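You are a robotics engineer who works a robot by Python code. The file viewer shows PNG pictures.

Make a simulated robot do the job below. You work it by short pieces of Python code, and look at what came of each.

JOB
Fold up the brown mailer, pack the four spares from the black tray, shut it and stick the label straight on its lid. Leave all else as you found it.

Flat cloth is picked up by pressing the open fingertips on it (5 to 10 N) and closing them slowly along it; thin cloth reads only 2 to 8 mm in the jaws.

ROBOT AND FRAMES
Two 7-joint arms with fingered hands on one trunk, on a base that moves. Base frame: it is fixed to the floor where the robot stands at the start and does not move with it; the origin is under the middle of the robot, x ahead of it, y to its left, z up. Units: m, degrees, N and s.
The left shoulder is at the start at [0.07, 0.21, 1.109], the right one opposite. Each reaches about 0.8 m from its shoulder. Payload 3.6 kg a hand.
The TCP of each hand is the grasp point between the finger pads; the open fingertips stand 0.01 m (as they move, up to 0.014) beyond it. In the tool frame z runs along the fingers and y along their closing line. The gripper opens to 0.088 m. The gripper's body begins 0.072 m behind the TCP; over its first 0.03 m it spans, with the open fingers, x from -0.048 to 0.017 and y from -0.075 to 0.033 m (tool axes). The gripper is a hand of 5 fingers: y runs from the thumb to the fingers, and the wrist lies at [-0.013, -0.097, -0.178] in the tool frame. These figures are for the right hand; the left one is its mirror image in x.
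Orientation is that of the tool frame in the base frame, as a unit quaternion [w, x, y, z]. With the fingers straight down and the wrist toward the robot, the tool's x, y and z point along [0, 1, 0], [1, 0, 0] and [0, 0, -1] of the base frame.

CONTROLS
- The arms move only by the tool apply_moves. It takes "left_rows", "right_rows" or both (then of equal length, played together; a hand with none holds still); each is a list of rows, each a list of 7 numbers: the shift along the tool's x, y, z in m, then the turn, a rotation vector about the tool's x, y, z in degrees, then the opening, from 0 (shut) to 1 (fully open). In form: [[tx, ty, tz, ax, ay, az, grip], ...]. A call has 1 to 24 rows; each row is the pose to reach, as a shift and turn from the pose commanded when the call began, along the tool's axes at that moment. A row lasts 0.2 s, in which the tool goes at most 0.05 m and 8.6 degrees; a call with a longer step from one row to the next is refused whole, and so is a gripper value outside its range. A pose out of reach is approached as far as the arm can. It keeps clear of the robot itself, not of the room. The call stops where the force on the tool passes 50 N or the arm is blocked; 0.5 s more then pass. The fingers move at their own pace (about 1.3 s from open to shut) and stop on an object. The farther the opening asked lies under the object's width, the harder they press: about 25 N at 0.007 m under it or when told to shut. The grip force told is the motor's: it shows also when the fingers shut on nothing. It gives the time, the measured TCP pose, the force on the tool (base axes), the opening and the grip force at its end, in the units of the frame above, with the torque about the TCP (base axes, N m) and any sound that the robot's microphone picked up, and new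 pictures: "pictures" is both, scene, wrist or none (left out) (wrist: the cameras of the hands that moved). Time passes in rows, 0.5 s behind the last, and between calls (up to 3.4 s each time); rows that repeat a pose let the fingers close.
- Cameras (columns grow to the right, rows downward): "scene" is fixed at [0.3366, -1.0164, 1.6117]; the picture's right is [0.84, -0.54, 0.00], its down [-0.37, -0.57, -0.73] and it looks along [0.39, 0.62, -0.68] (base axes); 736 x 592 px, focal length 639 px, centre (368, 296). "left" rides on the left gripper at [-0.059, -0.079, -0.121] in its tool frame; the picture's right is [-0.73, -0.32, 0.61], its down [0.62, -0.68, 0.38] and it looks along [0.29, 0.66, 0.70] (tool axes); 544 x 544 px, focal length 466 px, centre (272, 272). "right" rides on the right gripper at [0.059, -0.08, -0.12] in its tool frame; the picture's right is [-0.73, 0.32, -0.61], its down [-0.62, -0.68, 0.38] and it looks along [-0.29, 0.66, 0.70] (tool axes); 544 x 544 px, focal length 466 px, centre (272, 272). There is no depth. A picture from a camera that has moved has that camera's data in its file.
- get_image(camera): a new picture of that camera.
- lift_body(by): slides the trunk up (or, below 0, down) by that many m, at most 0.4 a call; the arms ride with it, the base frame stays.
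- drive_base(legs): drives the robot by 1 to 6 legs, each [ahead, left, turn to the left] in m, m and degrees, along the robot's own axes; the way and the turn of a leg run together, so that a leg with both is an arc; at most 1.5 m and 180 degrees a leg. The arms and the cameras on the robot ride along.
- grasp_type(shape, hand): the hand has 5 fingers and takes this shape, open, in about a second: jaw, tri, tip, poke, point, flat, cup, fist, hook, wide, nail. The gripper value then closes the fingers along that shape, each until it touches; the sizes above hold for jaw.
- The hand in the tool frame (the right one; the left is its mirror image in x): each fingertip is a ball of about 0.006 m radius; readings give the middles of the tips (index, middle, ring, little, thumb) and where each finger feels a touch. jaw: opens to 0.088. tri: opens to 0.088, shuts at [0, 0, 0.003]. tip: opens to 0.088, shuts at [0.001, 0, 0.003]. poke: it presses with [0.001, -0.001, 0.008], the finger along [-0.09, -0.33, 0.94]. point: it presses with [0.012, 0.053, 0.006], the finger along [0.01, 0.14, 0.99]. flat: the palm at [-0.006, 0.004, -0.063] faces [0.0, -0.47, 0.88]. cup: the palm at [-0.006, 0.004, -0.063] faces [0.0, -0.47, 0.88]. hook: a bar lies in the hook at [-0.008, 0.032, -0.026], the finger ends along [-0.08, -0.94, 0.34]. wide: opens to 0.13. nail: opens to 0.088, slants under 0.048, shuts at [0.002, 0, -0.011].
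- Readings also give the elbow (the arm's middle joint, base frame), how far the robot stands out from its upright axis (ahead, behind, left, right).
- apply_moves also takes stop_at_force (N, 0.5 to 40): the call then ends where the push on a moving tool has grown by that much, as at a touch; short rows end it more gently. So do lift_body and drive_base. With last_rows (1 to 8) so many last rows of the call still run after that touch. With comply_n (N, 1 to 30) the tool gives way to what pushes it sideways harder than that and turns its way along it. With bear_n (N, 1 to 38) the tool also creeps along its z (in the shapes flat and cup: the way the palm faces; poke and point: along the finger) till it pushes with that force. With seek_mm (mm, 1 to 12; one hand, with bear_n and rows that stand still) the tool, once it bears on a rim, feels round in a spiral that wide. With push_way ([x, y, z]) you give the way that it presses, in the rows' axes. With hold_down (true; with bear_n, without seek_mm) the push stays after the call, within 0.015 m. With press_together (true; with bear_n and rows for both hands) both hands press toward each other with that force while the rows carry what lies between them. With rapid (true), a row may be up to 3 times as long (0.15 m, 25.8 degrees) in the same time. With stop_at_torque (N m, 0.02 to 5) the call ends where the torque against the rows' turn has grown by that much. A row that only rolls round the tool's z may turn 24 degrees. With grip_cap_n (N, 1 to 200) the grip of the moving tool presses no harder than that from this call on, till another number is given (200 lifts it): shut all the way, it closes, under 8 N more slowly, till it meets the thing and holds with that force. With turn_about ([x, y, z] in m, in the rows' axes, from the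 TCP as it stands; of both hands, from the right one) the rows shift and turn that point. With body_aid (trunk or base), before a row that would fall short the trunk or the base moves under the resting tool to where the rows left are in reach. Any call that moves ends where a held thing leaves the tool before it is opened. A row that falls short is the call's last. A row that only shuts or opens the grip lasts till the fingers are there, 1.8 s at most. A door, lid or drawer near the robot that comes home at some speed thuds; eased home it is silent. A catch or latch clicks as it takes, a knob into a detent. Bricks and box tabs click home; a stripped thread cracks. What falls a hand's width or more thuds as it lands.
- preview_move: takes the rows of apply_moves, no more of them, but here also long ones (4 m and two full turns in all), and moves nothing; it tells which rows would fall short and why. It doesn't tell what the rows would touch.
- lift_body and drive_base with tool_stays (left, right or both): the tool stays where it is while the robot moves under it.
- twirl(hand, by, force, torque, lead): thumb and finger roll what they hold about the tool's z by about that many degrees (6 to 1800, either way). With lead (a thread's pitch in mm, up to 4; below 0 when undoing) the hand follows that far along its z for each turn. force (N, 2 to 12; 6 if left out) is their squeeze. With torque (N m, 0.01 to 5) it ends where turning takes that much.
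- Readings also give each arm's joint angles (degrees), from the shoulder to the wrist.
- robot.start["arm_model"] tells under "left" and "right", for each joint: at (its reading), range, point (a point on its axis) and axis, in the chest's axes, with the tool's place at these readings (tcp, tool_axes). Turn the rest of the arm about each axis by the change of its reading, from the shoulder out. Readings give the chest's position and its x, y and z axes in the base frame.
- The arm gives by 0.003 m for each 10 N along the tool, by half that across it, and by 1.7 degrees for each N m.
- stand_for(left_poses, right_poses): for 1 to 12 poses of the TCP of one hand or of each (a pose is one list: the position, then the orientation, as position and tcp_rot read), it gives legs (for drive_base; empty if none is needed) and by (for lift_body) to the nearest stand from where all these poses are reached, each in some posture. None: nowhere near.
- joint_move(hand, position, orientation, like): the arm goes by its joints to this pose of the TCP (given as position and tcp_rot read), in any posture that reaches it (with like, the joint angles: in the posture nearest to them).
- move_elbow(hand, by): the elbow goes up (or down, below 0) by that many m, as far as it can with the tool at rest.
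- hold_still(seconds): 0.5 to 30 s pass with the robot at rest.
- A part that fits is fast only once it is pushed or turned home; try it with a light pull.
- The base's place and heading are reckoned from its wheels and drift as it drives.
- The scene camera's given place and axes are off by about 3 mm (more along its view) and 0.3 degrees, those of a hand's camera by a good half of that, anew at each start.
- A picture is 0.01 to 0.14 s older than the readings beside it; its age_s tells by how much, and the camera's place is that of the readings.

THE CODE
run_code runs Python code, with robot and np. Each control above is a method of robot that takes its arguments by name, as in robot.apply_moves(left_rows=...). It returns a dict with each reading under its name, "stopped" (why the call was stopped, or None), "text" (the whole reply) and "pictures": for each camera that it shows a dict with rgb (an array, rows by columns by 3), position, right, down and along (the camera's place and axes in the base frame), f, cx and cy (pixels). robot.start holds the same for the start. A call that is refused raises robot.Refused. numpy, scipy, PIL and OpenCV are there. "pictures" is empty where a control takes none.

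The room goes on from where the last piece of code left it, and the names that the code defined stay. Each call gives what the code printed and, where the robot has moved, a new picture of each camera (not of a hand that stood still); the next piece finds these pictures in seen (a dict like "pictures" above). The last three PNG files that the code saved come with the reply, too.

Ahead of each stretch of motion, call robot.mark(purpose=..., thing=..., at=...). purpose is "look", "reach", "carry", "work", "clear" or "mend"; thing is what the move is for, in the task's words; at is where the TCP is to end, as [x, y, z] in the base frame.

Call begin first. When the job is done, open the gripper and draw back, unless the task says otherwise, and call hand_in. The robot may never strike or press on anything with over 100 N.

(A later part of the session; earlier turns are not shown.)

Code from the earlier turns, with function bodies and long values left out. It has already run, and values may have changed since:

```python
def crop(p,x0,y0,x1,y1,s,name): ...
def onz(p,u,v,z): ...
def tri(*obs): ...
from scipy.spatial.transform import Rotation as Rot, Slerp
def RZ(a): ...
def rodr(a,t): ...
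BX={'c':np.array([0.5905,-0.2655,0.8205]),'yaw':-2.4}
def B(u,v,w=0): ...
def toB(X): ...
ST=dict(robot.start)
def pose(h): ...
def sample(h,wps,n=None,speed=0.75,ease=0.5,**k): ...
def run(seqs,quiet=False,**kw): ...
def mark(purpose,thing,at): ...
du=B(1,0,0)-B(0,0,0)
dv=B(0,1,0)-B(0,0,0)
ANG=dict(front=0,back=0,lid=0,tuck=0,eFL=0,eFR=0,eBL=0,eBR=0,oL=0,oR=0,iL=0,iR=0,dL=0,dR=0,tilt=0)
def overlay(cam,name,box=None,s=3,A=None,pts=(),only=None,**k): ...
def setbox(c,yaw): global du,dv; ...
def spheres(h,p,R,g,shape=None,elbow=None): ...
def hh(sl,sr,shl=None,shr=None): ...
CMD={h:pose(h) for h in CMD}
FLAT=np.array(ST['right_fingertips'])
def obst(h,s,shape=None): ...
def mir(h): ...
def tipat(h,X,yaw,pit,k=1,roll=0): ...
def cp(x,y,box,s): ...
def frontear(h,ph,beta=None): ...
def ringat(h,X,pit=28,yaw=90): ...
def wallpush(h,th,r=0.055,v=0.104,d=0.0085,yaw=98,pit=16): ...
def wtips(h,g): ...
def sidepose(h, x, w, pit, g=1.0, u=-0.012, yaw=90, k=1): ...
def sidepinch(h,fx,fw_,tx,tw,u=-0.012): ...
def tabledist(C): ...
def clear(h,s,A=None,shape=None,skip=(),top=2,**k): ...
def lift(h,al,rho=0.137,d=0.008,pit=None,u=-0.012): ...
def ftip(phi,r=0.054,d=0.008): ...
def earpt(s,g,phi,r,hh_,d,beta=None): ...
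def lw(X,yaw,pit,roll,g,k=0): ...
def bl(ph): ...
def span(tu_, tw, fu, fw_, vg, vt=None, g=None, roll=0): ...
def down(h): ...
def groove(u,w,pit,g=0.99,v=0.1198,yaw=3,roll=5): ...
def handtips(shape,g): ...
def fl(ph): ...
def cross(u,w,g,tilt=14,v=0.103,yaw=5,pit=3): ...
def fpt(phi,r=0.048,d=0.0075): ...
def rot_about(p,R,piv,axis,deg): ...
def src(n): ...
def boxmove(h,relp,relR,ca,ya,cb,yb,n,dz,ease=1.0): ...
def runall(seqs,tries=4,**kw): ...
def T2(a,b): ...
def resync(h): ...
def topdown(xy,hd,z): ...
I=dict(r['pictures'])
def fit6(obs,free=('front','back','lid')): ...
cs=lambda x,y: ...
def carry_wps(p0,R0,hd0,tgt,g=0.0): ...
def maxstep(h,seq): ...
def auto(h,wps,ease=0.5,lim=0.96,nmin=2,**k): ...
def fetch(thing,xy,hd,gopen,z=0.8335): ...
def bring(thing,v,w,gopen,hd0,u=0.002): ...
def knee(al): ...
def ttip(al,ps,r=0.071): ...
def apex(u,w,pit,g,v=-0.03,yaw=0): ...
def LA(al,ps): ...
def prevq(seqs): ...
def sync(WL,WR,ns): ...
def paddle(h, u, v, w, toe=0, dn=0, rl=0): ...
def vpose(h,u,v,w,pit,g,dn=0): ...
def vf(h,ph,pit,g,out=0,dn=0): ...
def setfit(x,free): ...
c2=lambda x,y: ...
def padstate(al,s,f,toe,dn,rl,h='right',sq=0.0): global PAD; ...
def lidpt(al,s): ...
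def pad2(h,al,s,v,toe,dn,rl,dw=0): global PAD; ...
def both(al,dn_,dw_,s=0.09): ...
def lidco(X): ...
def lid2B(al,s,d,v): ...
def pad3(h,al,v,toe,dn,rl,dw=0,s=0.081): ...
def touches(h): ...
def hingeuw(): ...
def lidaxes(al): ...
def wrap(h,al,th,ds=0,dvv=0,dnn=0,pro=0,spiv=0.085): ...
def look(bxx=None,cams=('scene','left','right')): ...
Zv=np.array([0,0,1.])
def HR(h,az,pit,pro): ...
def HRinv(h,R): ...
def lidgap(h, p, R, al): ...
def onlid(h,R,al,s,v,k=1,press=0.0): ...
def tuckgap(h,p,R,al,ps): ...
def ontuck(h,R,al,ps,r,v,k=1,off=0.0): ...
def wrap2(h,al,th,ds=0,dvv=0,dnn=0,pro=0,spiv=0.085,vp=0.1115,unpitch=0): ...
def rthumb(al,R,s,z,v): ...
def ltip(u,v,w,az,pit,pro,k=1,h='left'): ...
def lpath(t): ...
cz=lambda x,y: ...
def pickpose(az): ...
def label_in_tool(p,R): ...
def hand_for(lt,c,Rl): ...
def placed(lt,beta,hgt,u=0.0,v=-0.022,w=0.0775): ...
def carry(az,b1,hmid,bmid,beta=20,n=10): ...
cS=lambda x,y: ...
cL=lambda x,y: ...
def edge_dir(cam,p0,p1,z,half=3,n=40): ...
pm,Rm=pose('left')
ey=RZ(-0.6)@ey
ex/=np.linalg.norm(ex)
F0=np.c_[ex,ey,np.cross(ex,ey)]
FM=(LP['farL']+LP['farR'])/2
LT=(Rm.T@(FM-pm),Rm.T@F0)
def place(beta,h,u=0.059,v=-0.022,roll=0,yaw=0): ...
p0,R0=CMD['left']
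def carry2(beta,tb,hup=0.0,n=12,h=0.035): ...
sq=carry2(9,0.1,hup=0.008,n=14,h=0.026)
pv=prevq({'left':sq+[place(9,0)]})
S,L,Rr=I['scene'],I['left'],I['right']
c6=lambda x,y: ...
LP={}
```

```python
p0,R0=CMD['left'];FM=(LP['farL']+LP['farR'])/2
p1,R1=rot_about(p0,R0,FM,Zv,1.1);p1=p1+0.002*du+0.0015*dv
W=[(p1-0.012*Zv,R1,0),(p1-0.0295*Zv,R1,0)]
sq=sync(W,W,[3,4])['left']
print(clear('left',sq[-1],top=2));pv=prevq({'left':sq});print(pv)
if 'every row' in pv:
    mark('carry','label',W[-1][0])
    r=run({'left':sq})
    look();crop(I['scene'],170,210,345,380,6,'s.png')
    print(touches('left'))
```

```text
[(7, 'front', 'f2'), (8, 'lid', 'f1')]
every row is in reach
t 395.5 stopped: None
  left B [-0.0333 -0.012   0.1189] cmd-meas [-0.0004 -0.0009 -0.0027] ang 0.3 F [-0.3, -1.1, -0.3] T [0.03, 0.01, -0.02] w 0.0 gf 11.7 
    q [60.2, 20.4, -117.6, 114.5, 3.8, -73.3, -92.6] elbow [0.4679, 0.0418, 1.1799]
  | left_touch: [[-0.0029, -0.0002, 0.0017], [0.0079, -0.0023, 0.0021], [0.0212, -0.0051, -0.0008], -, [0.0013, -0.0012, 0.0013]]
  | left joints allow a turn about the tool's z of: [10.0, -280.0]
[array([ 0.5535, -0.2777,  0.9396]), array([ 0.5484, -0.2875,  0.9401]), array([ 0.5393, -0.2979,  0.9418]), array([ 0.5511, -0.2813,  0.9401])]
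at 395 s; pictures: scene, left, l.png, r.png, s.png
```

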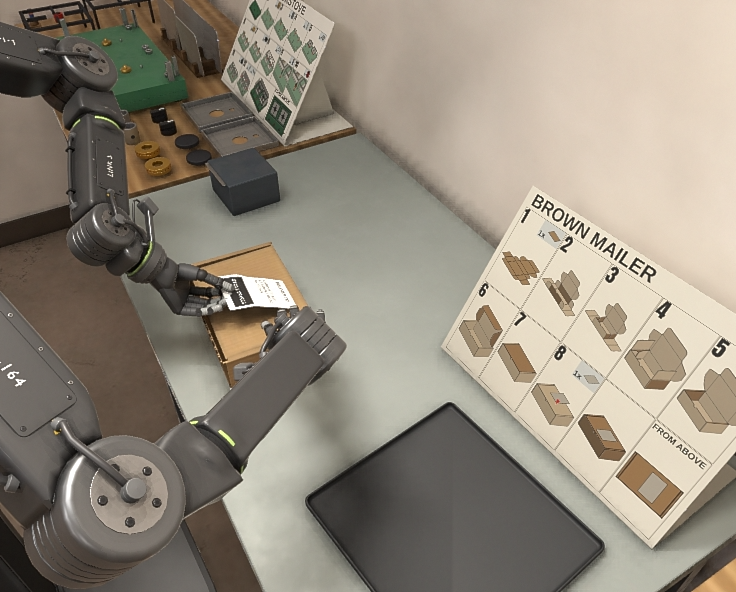

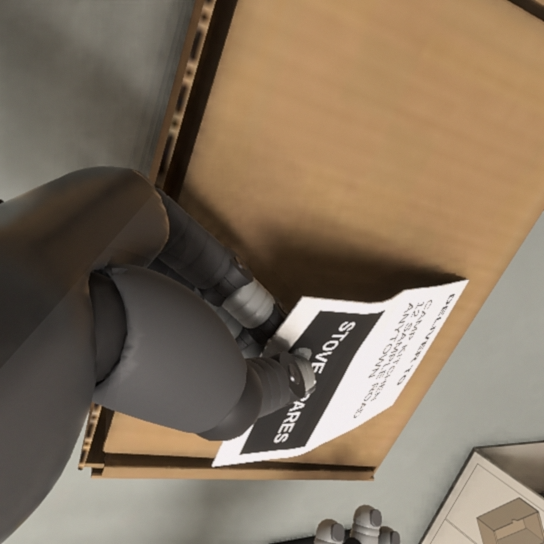

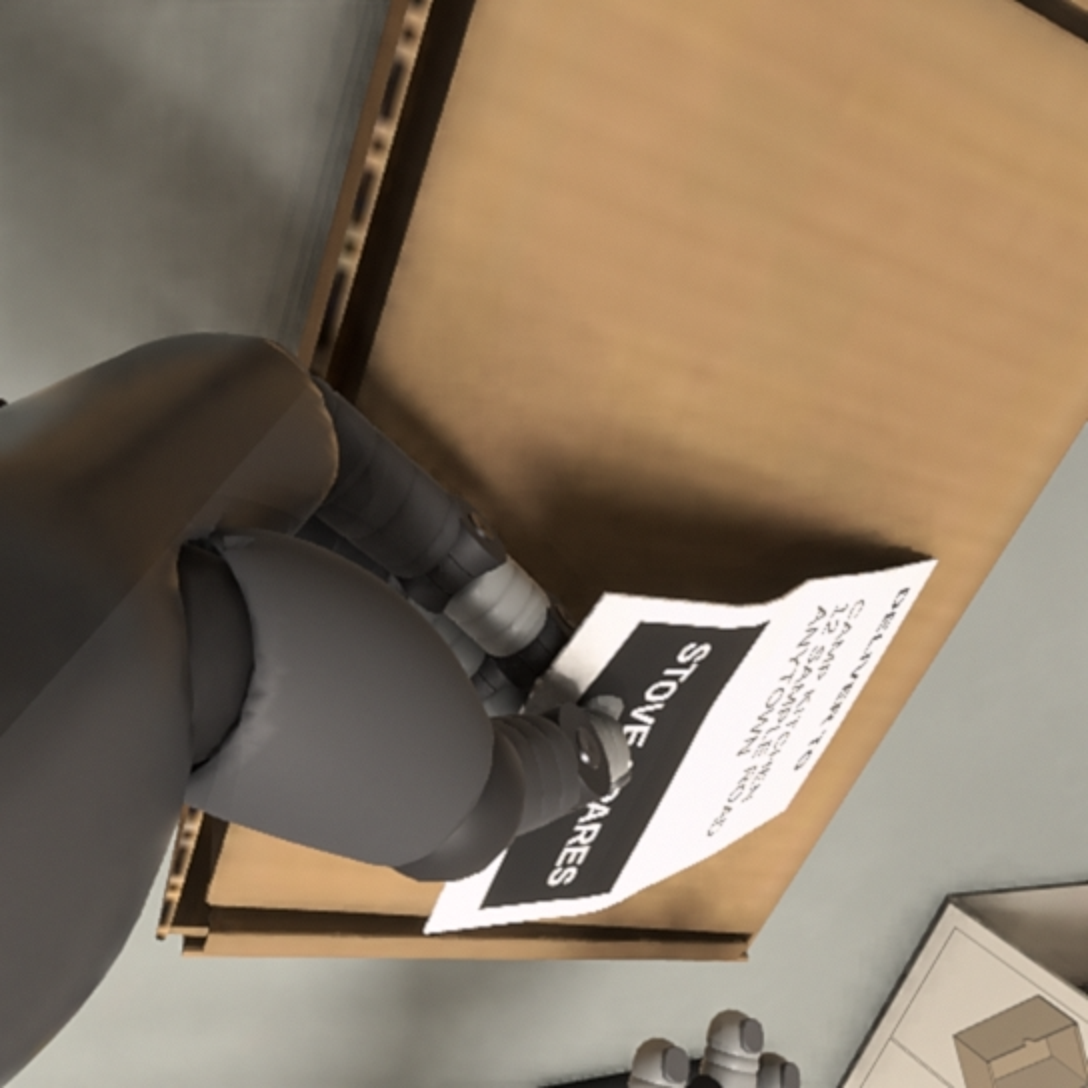

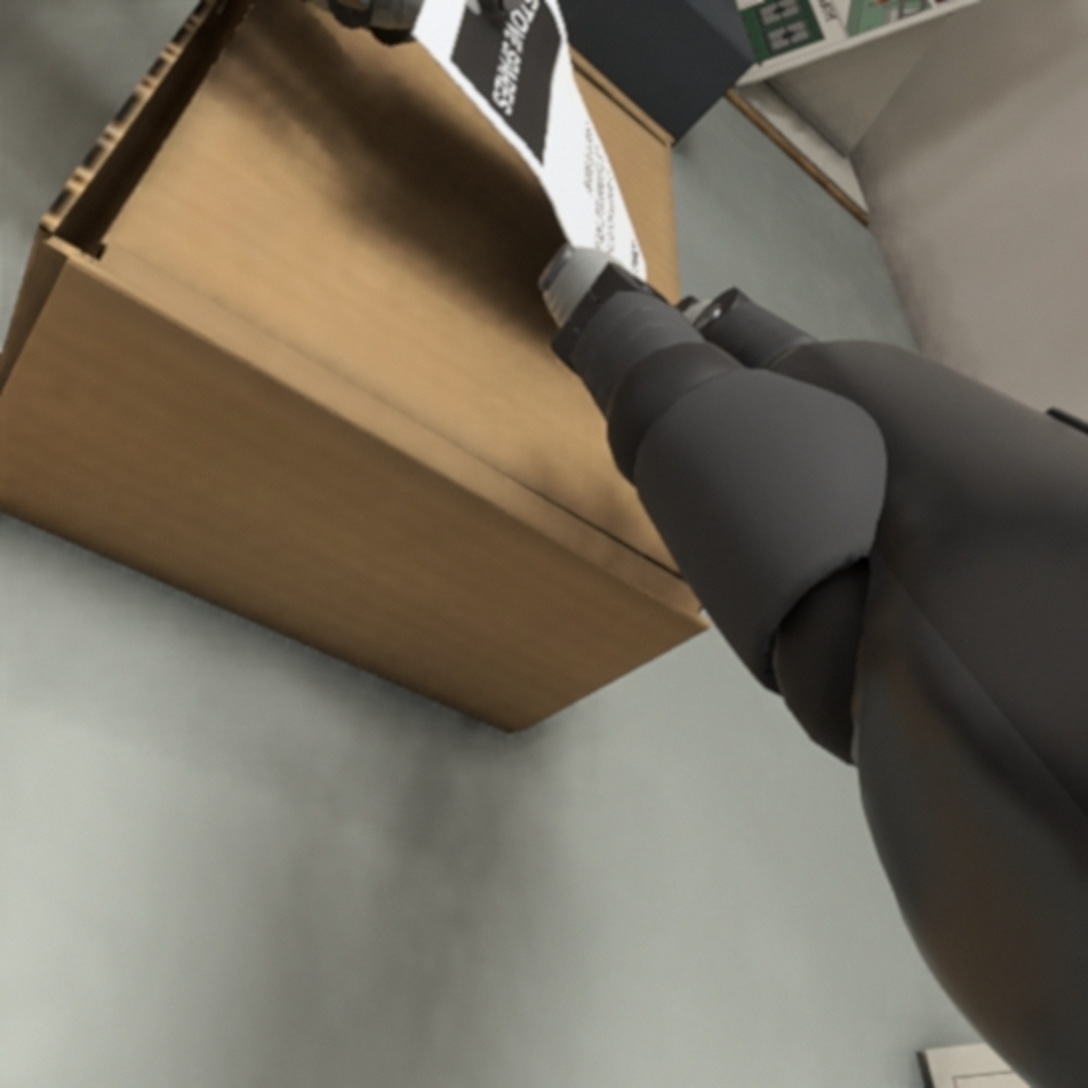

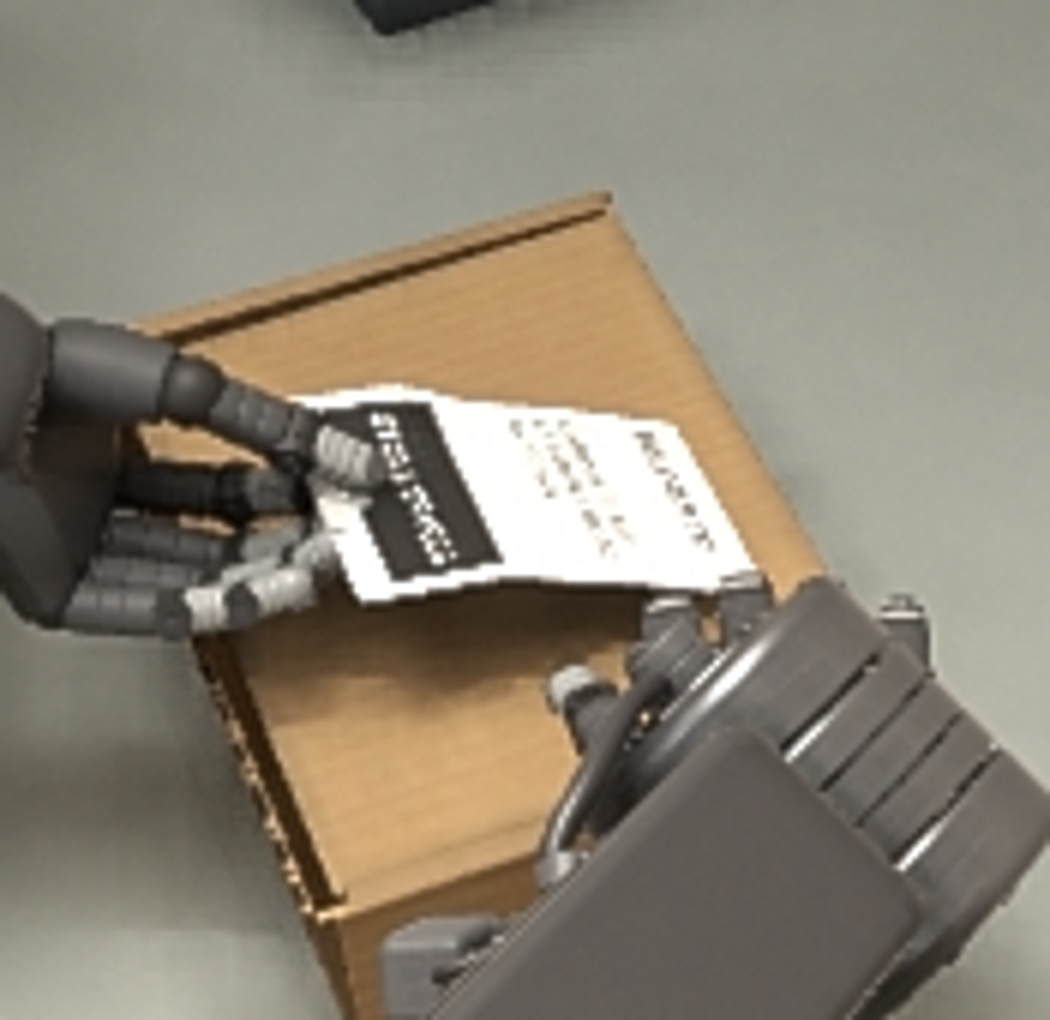

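```python
S,L,Rr=I['scene'],I['left'],I['right']
for nme,a,b in (('nearR',c6(360,604),(212,467)),('farL',c6(675,424),(469,280)),('blackFR',c6(505,563),(306,446)),('blackNR',c6(392,582),(240,455)),('blackFL',c6(428,403),(384.5,311)),):
    X,e=tri((S,*a),(L,*b));LP[nme]=X;print(nme,toB(X),e)
fl=onz(L,469,280,0.899);fr=onz(L,393,404.5,0.899);print(toB(fl),toB(fr));d=toB(fl)-toB(fr);print(np.linalg.norm(d),np.degrees(np.arctan2(-d[0],d[1])))
print('far edge',edge_dir(L,(469,280),(393,404.5),0.899,half=4),'lid back',edge_dir(L,(543,212),(376,470),0.898,half=5))
print('scene far edge',edge_dir(S,c6(675,424),c6(755,570),0.899,half=2))
uu=np.array([-0.046,-0.034,-0.006,0.015,0.035,0.062]);ww=np.array([0.125,0.1205,0.115,0.102,0.091,0.0785])
def labelgap(s):
    C,r_,nm=spheres('right',*s);b=np.array([toB(c) for c in C]);U=np.linspace(-0.046,0.062,55);V=np.linspace(-0.062,0.016,27)
    G=np.array([[u,v,np.interp(u,uu,ww)] for u in U for v in V]);D=np.linalg.norm(b[:,None]-G[None],axis=-1).min(1)-r_
    return {k:round(float(min(D[j] for j in range(len(D)) if nm[j]==k)),3) for k in ('f0','f1','f2','f3','th','palm')}
for az,pit,pro in ((75,30,90),(80,40,85),(85,40,78),(80,48,80)):
    s=ltip(0.051,-0.024,0.0848,az,pit,pro,h='right')
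    print(az,pit,pro,[toB(x).round(3).tolist() for x in FLAT@s[1].T+s[0]],labelgap(s),hh((*CMD['left'],0.15),s),prevq({'right':[s]})[:80])
```

```text
nearR [-0.0465 -0.06    0.1199] [0.001, 0.001]
farL [0.0609 0.016  0.0776] [0.0011, 0.0011]
blackFR [-0.0077 -0.0549  0.1134] [0.0012, 0.0012]
blackNR [-0.037  -0.0549  0.1188] [0.0013, 0.0013]
blackFL [-0.007   0.0116  0.1149] [0.001, 0.001]
[0.0584 0.0162 0.0785] [ 0.0586 -0.0604  0.0785]
0.07653010079048535 0.14905229836024497
far edge (-7.3, array([ 0.0589, -0.0203,  0.0785]), 0.00063) lid back (-6.98, array([ 0.0764, -0.0196,  0.0775]), 6e-05)
scene far edge (-7.14, array([ 0.0614, -0.0167,  0.0785]), 0.00017)
75 30 90 [[0.031, -0.028, 0.087], [0.051, -0.024, 0.085], [0.067, -0.036, 0.087], [0.079, -0.06, 0.093], [-0.002, -0.056, 0.102]] {'f0': -0.005, 'f1': -0.004, 'f2': 0.003, 'f3': 0.017, 'th': 0.0, 'palm': 0.04} (37, 'f2', 'th') every row is in reach
80 40 85 [[0.031, -0.028, 0.089], [0.051, -0.024, 0.085], [0.067, -0.035, 0.087], [0.082, -0.057, 0.096], [0.001, -0.055, 0.112]] {'f0': -0.003, 'f1': -0.004, 'f2': 0.004, 'f3': 0.02, 'th': -0.004, 'palm': 0.047} (39, 'th', 'th') every row is in reach
85 40 78 [[0.032, -0.028, 0.091], [0.051, -0.024, 0.085], [0.067, -0.035, 0.085], [0.083, -0.057, 0.092], [0.004, -0.056, 0.116]] {'f0': -0.004, 'f1': -0.004, 'f2': 0.002, 'f3': 0.019, 'th': 0.001, 'palm': 0.051} (40, 'th', 'th') every row is in reach
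80 48 80 [[0.032, -0.026, 0.092], [0.051, -0.024, 0.085], [0.067, -0.036, 0.087], [0.081, -0.058, 0.097], [0.003, -0.048, 0.12]] {'f0': -0.005, 'f1': -0.004, 'f2': 0.003, 'f3': 0.02, 'th': 0.003, 'palm': 0.05} (33, 'th', 'th') every row is in reach
at 395 s; pictures: scene
```

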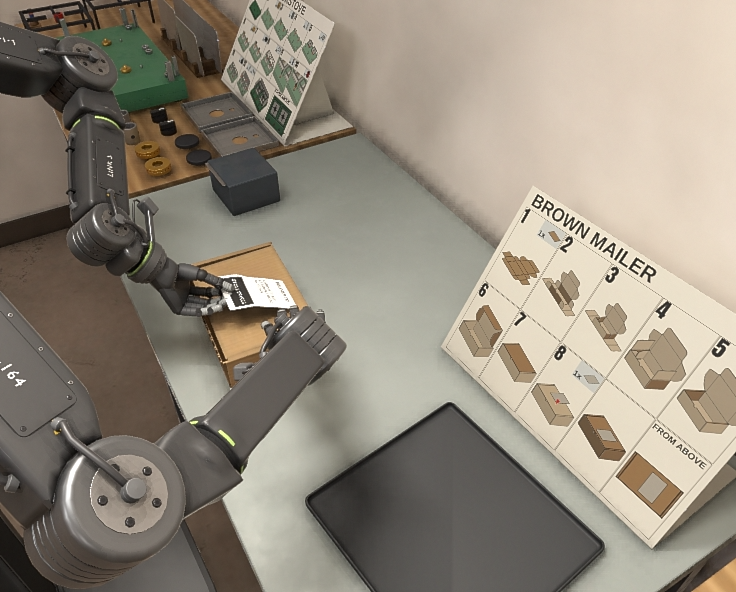

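```python
AR=(82,46,80)
s1=ltip(0.048,-0.055,0.116,79,40,84,h='right');s2=ltip(0.050,-0.025,0.099,*AR,h='right');s3=ltip(0.050,-0.024,0.079,*AR,h='right')
sq=auto('right',[s1,s2],nmin=5)
for s in sq: print(labelgap(s),hh((*CMD['left'],0.0),s))
pv=prevq({'right':sq+[s3]});print(pv)
if 'every row' in pv:
    mark('work','label',ltip(0.050,-0.024,0.0845,*AR,h='right')[0])
    r=run({'right':sq},quiet=True)
    r=run({'right':sample('right',[s3],8,ease=0)},stop_at_force=4)
    look();crop(I['scene'],170,210,345,380,6,'s.png')
    print([toB(x) for x in touches('right')])
```

```text
{'f0': 0.029, 'f1': 0.032, 'f2': 0.046, 'f3': 0.071, 'th': 0.054, 'palm': 0.109} (77, 'f2', 'f0')
{'f0': 0.022, 'f1': 0.027, 'f2': 0.039, 'f3': 0.063, 'th': 0.044, 'palm': 0.099} (70, 'th', 'f0')
{'f0': 0.017, 'f1': 0.022, 'f2': 0.031, 'f3': 0.051, 'th': 0.031, 'palm': 0.086} (60, 'th', 'f0')
{'f0': 0.011, 'f1': 0.015, 'f2': 0.023, 'f3': 0.039, 'th': 0.019, 'palm': 0.072} (50, 'th', 'th')
{'f0': 0.005, 'f1': 0.008, 'f2': 0.016, 'f3': 0.031, 'th': 0.014, 'palm': 0.061} (38, 'th', 'th')
every row is in reach
t 400.0 stopped: stopped in row 8 (right hand): the force on the tool changed by as much as was asked; the commanded pose now lies on the row's line, as far along as the tool got
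  right B [ 0.017  -0.1092  0.0829] cmd-meas [ 0.0001  0.0001 -0.0006] ang 0.0 F [-0.9, -1.1, 2.1] T [0.2, -0.07, -0.03] w 0.0807 gf 0.0 
    q [32.2, 39.5, -54.8, 94.3, -112.1, 62.7, 151.5] elbow [0.3671, -0.6426, 1.1356]
  | left_touch: [[-0.0034, -0.0006, 0.0028], [0.0075, -0.0017, 0.0037], -, -, [0.0017, -0.0013, 0.0019]]
  | right_touch: [-, [-0.0074, 0.09, -0.0131], -, -, -]
  | right joints allow a turn about the tool's z of: [30.0, -80.0]
  | stopped in row 8 (right hand): the force on the tool changed by as much as was asked; the commanded pose now lies on the row's line, as far along as the tool got
[array([ 0.0485, -0.0236,  0.0813])]
at 400 s; pictures: scene, right, l.png, r.png, s.png
```

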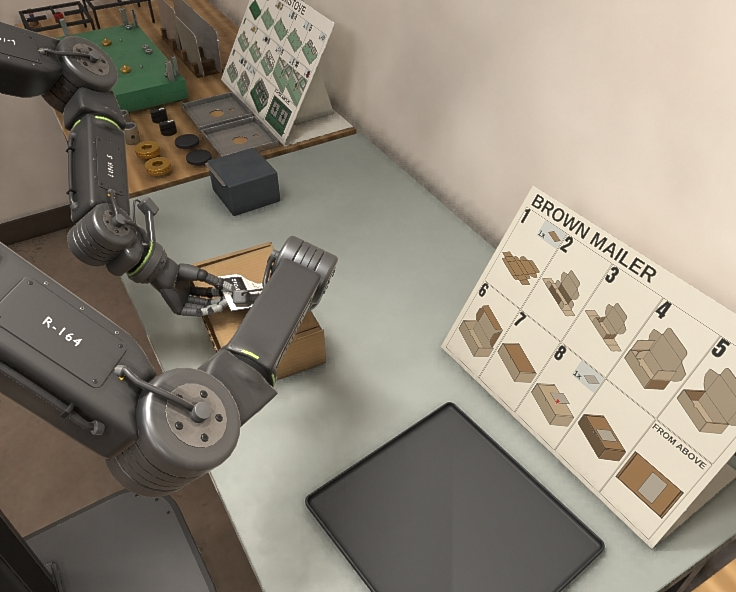

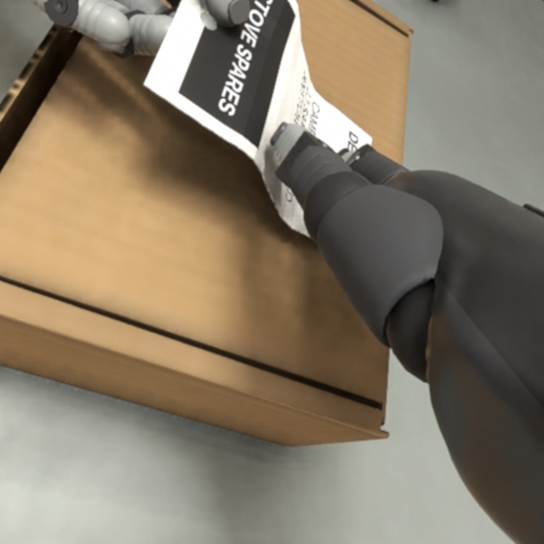

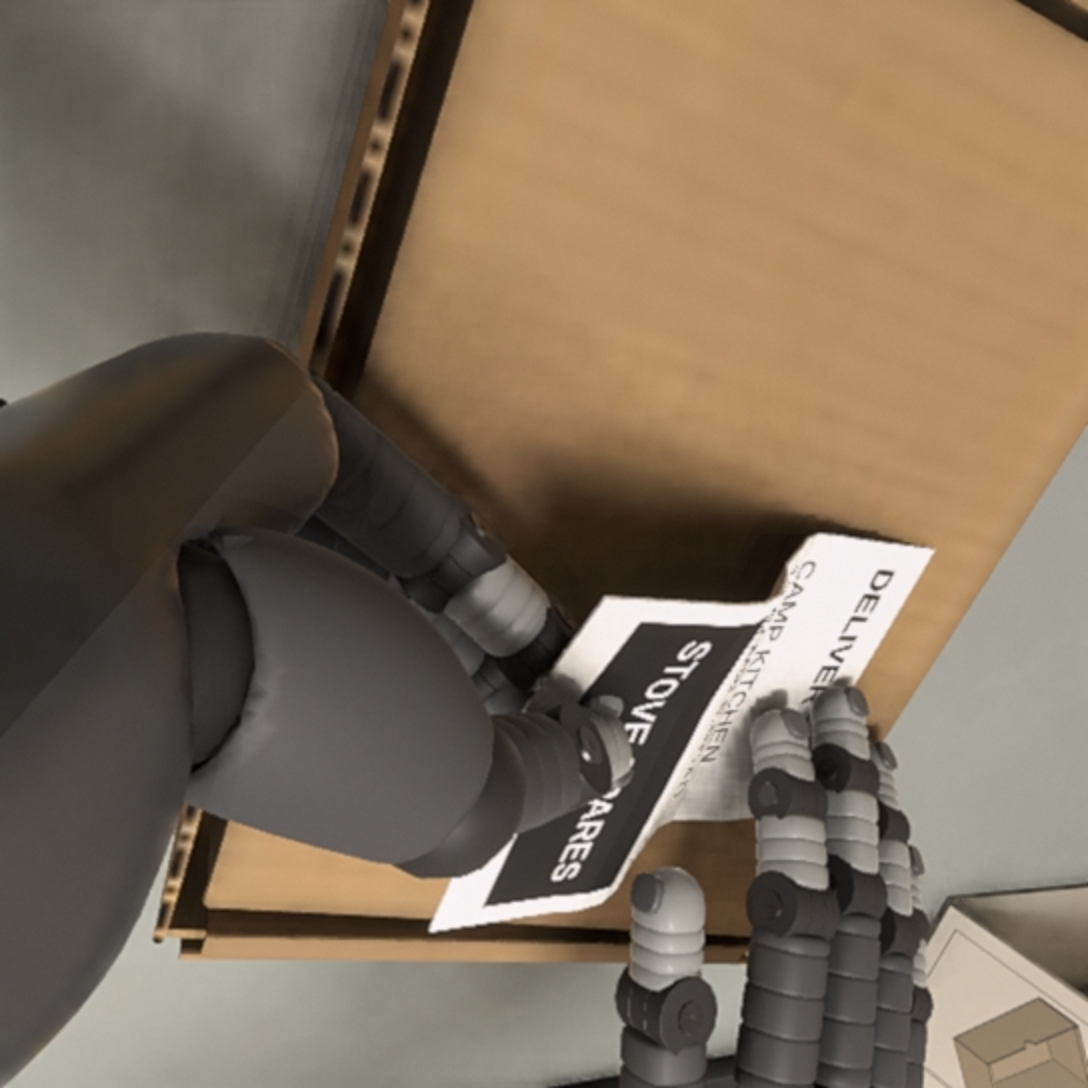

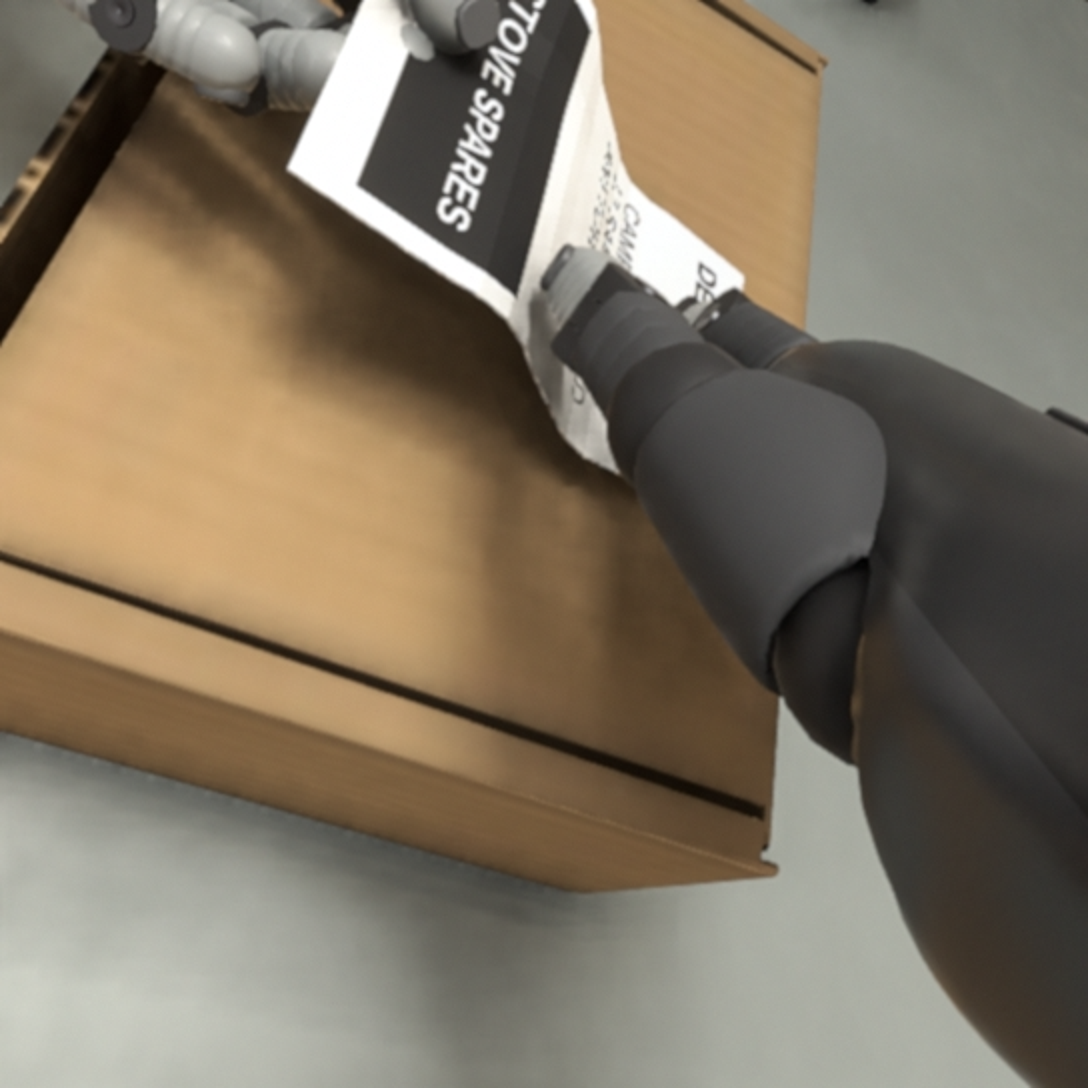

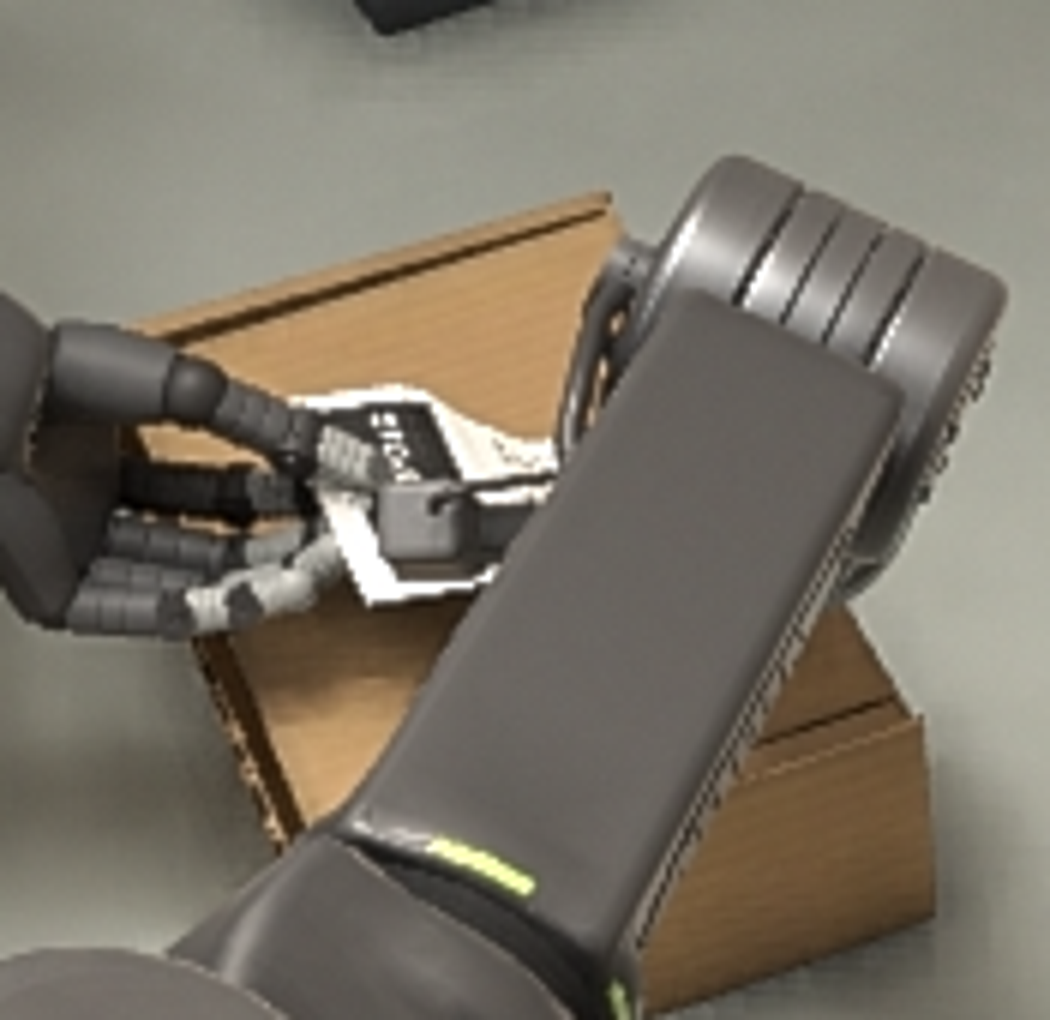

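```python
L=I['left']
print('far edge',edge_dir(L,(467,275),(434,329),0.8995,half=3),'left edge',edge_dir(L,(411,267),(467,275),0.8995,half=3),'lid back',edge_dir(L,(543,212),(446,362),0.898,half=5))
p0,R0=CMD['left']
W=[(p0+0.001*Zv,R0,0.12),(p0+0.003*Zv-0.003*du,R0,0.2),(p0+0.003*Zv-0.025*du+0.006*dv,R0,0.2),(p0+0.012*Zv-0.045*du+0.030*dv,R0,0.2)]
sq=sync(W,W,[2,2,3,2])['left']
print([clear('left',s,top=1)[0] for s in sq]);pv=prevq({'left':sq});print(pv)
```

```text
far edge (-6.26, array([0.0569, 0.0032, 0.079 ]), 5e-05) left edge (-2.5, array([0.0406, 0.0169, 0.079 ]), 6e-05) lid back (-7.02, array([0.078 , 0.0141, 0.0775]), 5e-05)
[(7, 'front', 'f2'), (7, 'front', 'f2'), (7, 'front', 'f2'), (7, 'front', 'f2'), (7, 'front', 'f2'), (8, 'front', 'f2'), (9, 'front', 'f0'), (13, 'front', 'f0'), (22, 'front', 'f0')]
every row is in reach
at 400 s; pictures: scene
```

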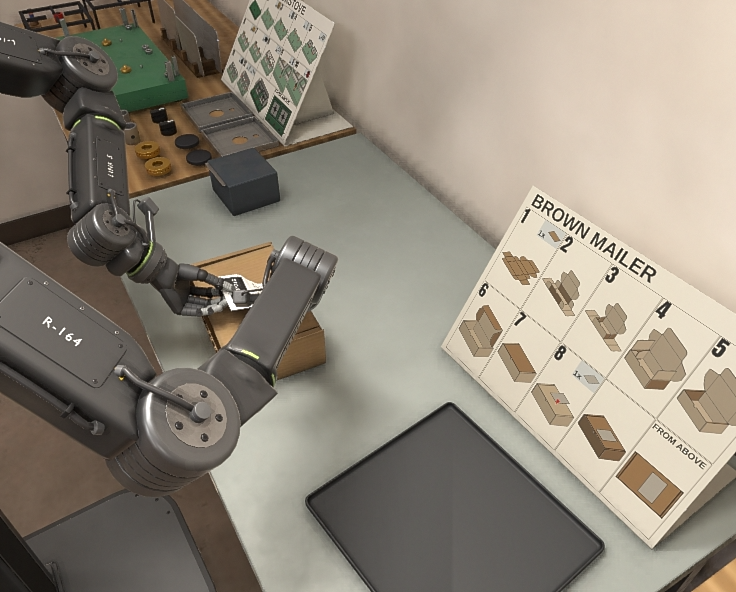

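```python
mark('clear','label',W[-1][0])
r=runall({'left':sq})
look();crop(I['scene'],170,210,345,380,6,'s.png')
print([toB(x) for x in touches('right')],ST['right_ft_force'])
```

```text
t 402.9 stopped: None
  left B [-0.0787  0.0179  0.129 ] cmd-meas [ 0.     -0.0008 -0.0008] ang 0.3 F [-0.8, 0.4, 0.1] T [0.01, -0.04, 0.01] w 0.0171 gf 0.1 
    q [59.2, 26.3, -121.1, 124.7, -1.7, -78.7, -91.0] elbow [0.4577, 0.0721, 1.1816]
  | right_touch: [-, [-0.0096, 0.0889, -0.0116], -, -, -]
  | left joints allow a turn about the tool's z of: [0.0, -270.0]
[array([ 0.0498, -0.0253,  0.0788])] [0.0, 0.6, 2.6]
at 403 s; pictures: scene, left, l.png, r.png, s.png
```

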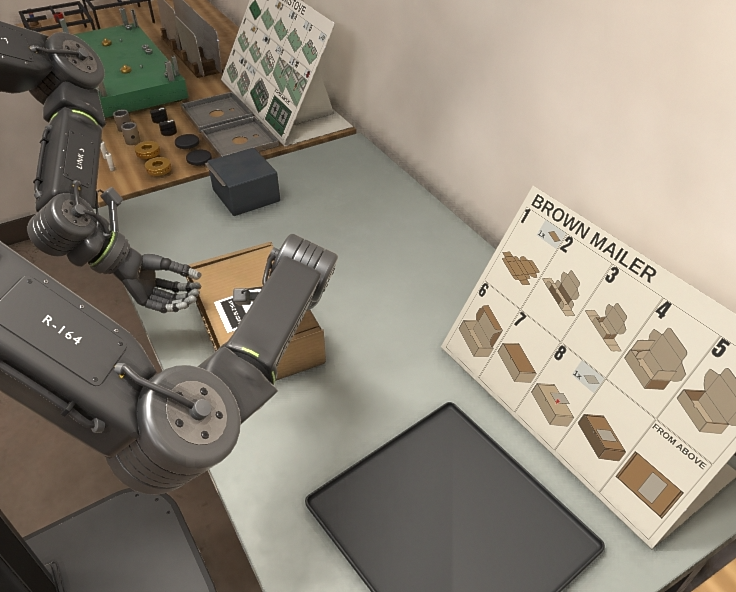

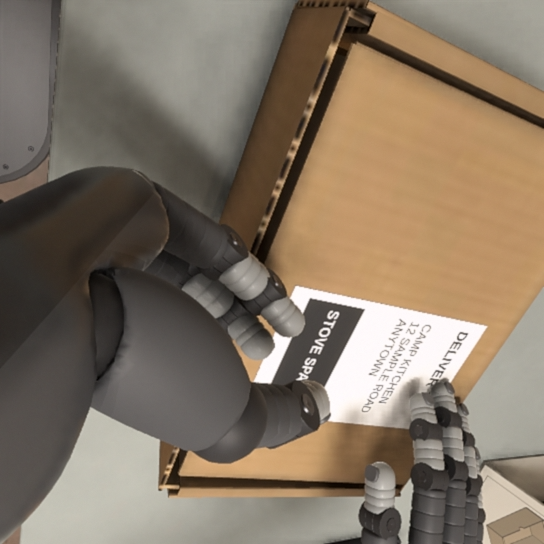

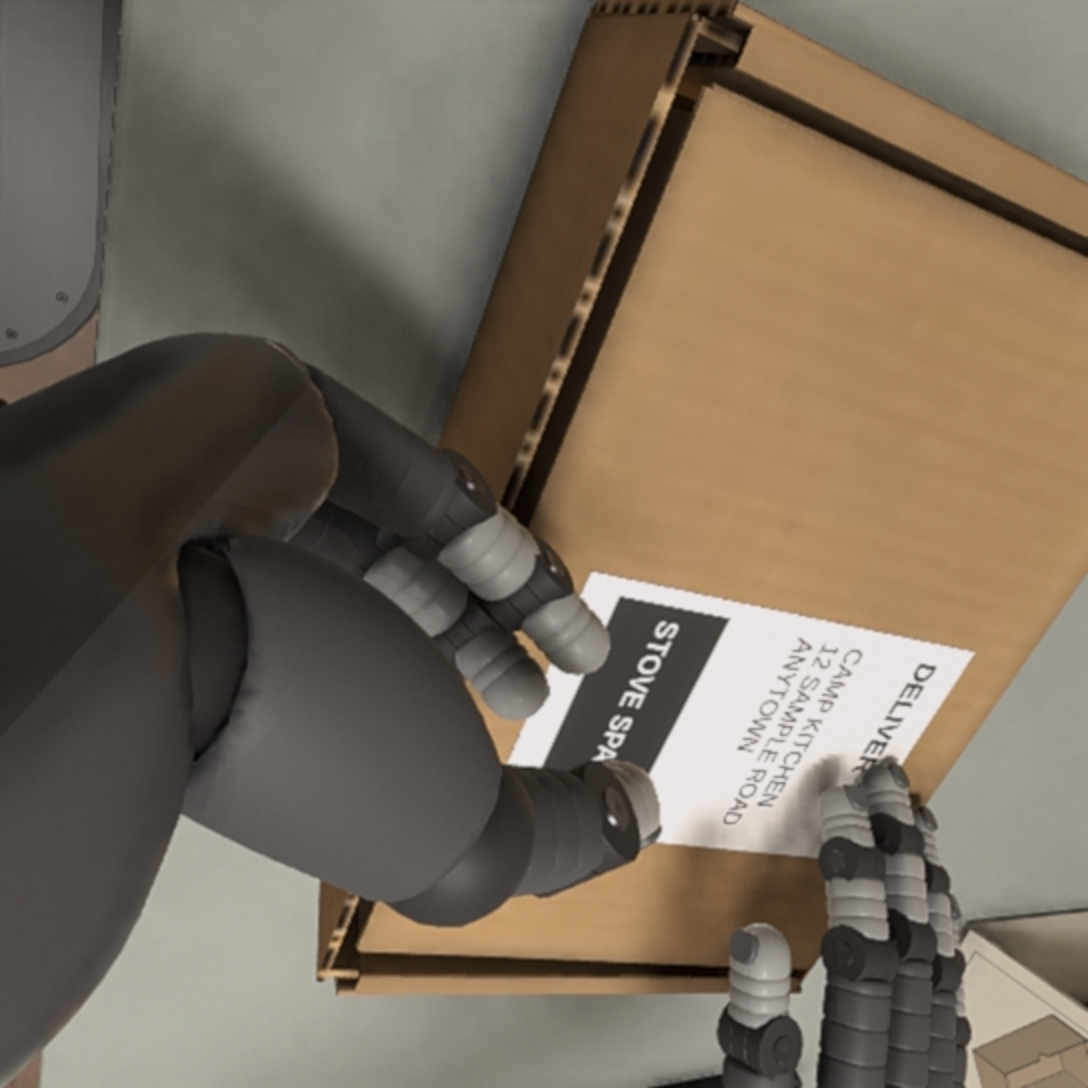

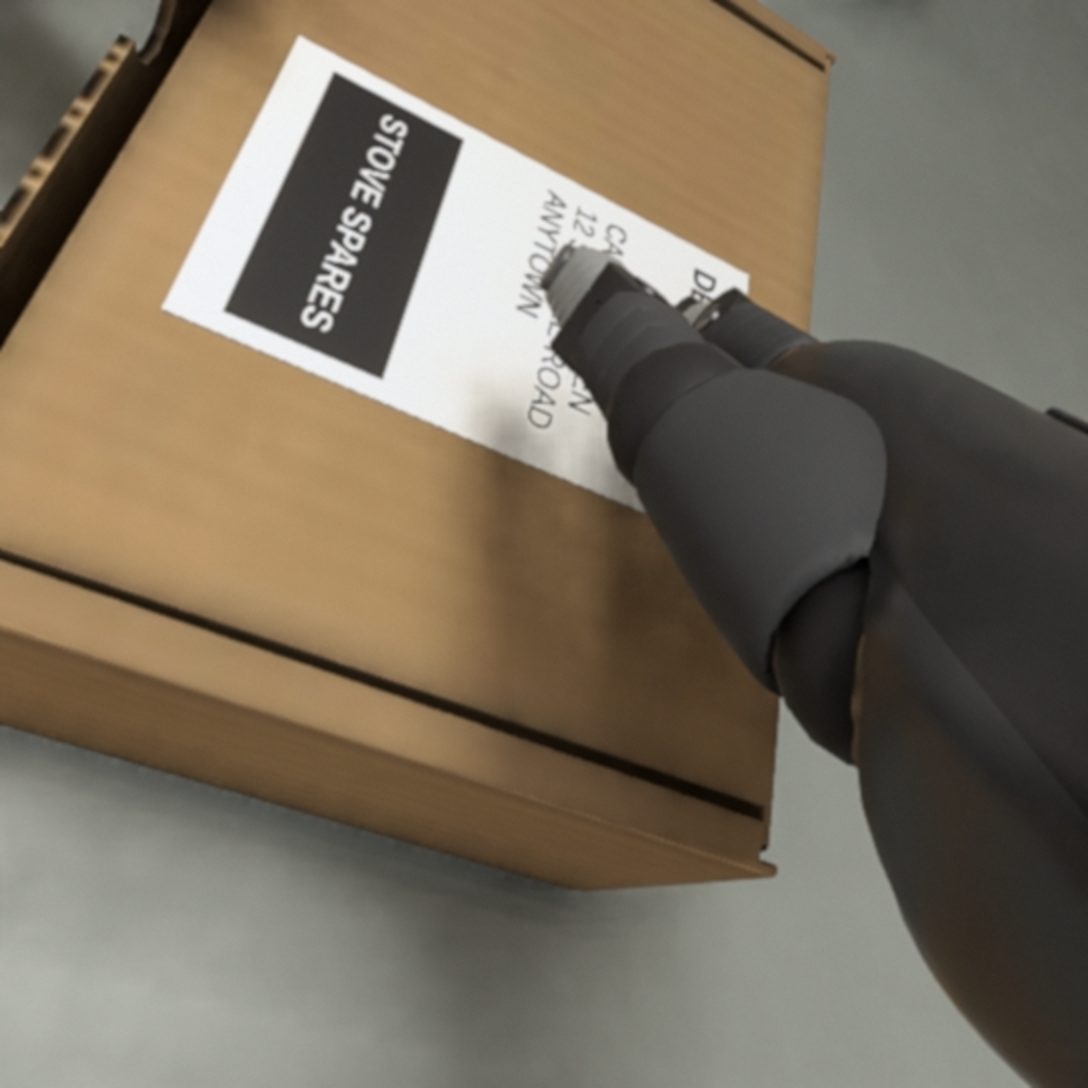

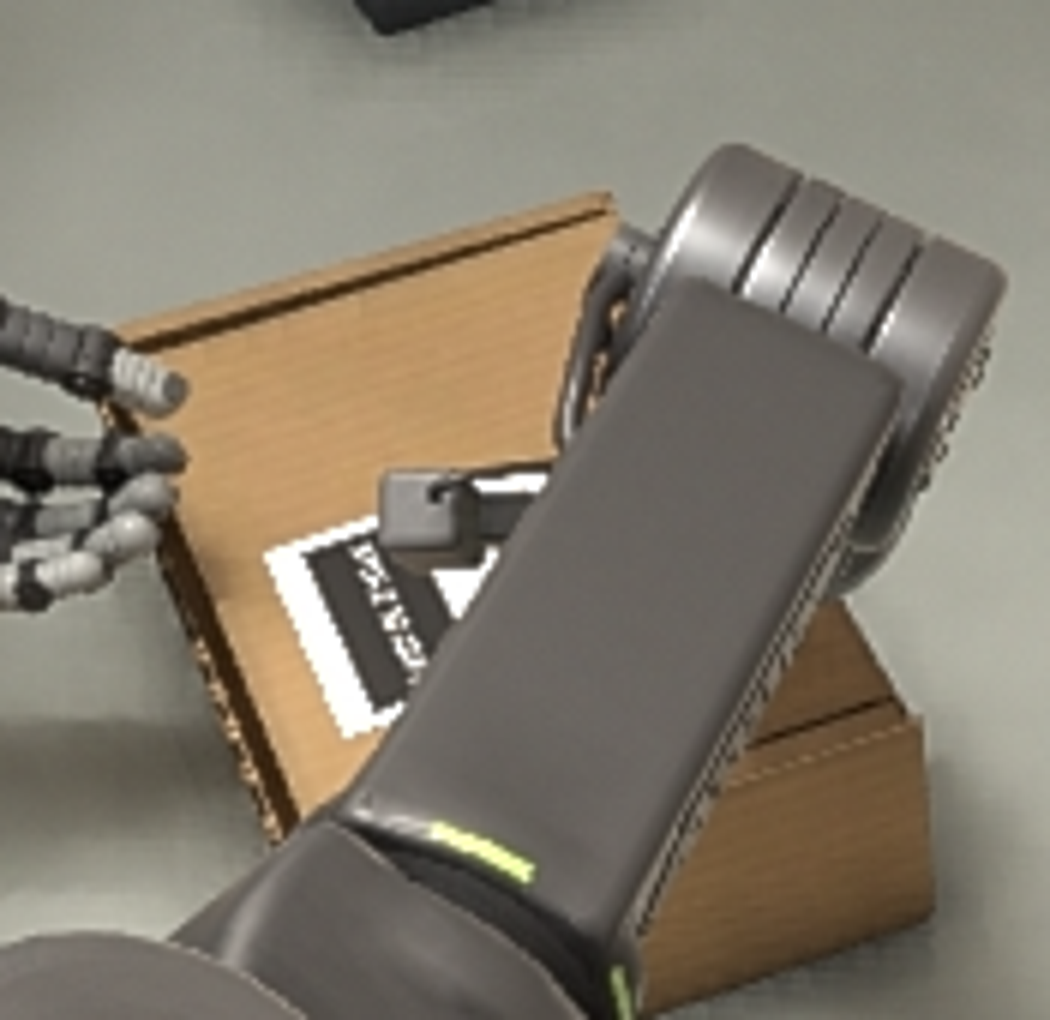

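```python
S,L,Rr=I['scene'],I['left'],I['right']
nl=tri((L,295.5,286),(Rr,149.5,17.5));fl=tri((L,487.5,326),(Rr,374.5,137.5));nr=tri((Rr,81,153),(S,*c6(348,737)))
print(toB(nl[0]),nl[1],toB(fl[0]),fl[1],toB(nr[0]),nr[1])
print('lid FL',toB(tri((L,356,43),(S,170+113/6,230+247/6))[0]),'wall',toB(tri((L,377,13),(S,170+110/6,230+226/6))[0]))
z=0.896
print('label near (R)',edge_dir(Rr,(149.5,17.5),(81,153),z,half=4),'lid front (R)',edge_dir(Rr,(104,2),(1,172),z-0.0005,half=4))
print('label far (L)',edge_dir(L,(487.5,326),(452,379),0.899,half=3),'lid back (L)',edge_dir(L,(543,287),(464,403),0.898,half=5))
print('label near (L)',edge_dir(L,(295.5,286),(290,297),z,half=3),'lid front (L)',edge_dir(L,(356,43),(266,262),z-0.0005,half=4))
print('black far (R)',edge_dir(Rr,(231.5,70),(191.5,190),z+0.001,half=3))
```

```text
[-0.0578  0.0177  0.074 ] [0.0012, 0.0012] [0.0576 0.0186 0.0777] [0.0014, 0.0014] [-0.0567 -0.0663  0.0837] [0.0006, 0.0006]
lid FL [-0.0733  0.1156  0.0727] wall [-0.0709  0.1264  0.0723]
label near (R) (-6.9, array([-0.0584, -0.0254,  0.0755]), 3e-05) lid front (R) (-7.27, array([-0.0757, -0.0383,  0.075 ]), 2e-05)
label far (L) (-6.96, array([0.0592, 0.0003, 0.0785]), 7e-05) lid back (L) (-7.34, array([0.08  , 0.0079, 0.0775]), 8e-05)
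label near (L) (-7.61, array([-0.0573,  0.0157,  0.0755]), 4e-05) lid front (L) (-7.3, array([-0.0751,  0.0744,  0.075 ]), 5e-05)
black far (R) (-6.83, array([-0.0198, -0.0249,  0.0765]), 2e-05)
at 403 s; pictures: none, as the robot has not moved
```

```python
wl_=lambda u:float(np.interp(u,[-0.058,0.06],[0.0742,0.0785]))
AS=(78,21,88)
def rub(u,v,dw=0.0): return ltip(u,v,wl_(u)+0.006+dw,*AS,h='right')
s=rub(0.038,-0.018);print([toB(x).round(4).tolist() for x in FLAT@s[1].T+s[0]])
ANG['lid']=182.0-ANG['back']
for u,v in ((0.038,-0.018),(-0.036,-0.018),(-0.036,0.013),(0.038,0.013),(0.038,-0.047),(-0.036,-0.047)): print(u,v,clear('right',rub(u,v),top=3,skip=('dR','tuck')),lidgap('right',*rub(u,v)[:2],-2)[2])
pR,RR=CMD['right']
sR=auto('right',[(pR+0.005*Zv,RR,1.0),rub(0.038,-0.018,0.002)],nmin=6)
pL,RL=CMD['left']
sL=sample('left',[(pL+0.03*Zv+0.05*dv-0.005*du,RL,0.5),(pL+0.075*Zv+0.19*dv-0.015*du,rodr(Zv,np.radians(-10))@RL,1.0)],len(sR))
print(len(sR),maxstep('left',sL),[clear('left',s,top=1)[0][0] for s in sL],[hh(a,b)[0] for a,b in zip(sL,sR)],[obst('left',s)[0] for s in sL])
path=[rub(*x) for x in ((-0.036,-0.018),(-0.036,0.013),(0.038,0.013),(0.038,-0.047),(-0.036,-0.047))]
print(prevq({'left':sL,'right':sR+path}))
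```

```text
[[0.018, -0.0227, 0.0848], [0.038, -0.018, 0.0837], [0.0541, -0.0294, 0.0836], [0.0676, -0.0538, 0.0866], [-0.0139, -0.0546, 0.0948]]
0.038 -0.018 [(0, 'lid', 'f2'), (6, 'back', 'f3'), (14, 'iR', 'th')] {'f0': 0.002, 'f1': 0.001, 'f2': 0.0, 'f3': 0.003, 'th': 0.014, 'palm': 0.029}
-0.036 -0.018 [(0, 'lid', 'f2'), (9, 'front', 'th'), (11, 'iR', 'th')] {'f0': 0.002, 'f1': 0.001, 'f2': 0.0, 'f3': 0.003, 'th': 0.019, 'palm': 0.029}
-0.036 0.013 [(0, 'lid', 'f2'), (9, 'front', 'th'), (15, 'iR', 'th')] {'f0': 0.002, 'f1': 0.001, 'f2': 0.0, 'f3': 0.003, 'th': 0.019, 'palm': 0.024}
0.038 0.013 [(0, 'lid', 'f2'), (6, 'back', 'f3'), (17, 'iR', 'th')] {'f0': 0.002, 'f1': 0.001, 'f2': 0.0, 'f3': 0.003, 'th': 0.014, 'palm': 0.024}
0.038 -0.047 [(0, 'lid', 'f2'), (6, 'back', 'f3'), (10, 'iR', 'f3')] {'f0': 0.002, 'f1': 0.001, 'f2': 0.0, 'f3': 0.003, 'th': 0.014, 'palm': 9.0}
-0.036 -0.047 [(0, 'lid', 'f2'), (7, 'iR', 'f3'), (9, 'front', 'th')] {'f0': 0.002, 'f1': 0.001, 'f2': 0.0, 'f3': 0.003, 'th': 9.0, 'palm': 9.0}
6 (np.float64(0.8384170926581109), np.float64(0.33091305436275154)) [33, 46, 56, 68, 88, 107] [107, 133, 167, 200, 231, 255] [313, 289, 259, 230, 204, 187]
every row is in reach
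at 403 s; pictures: scene
```

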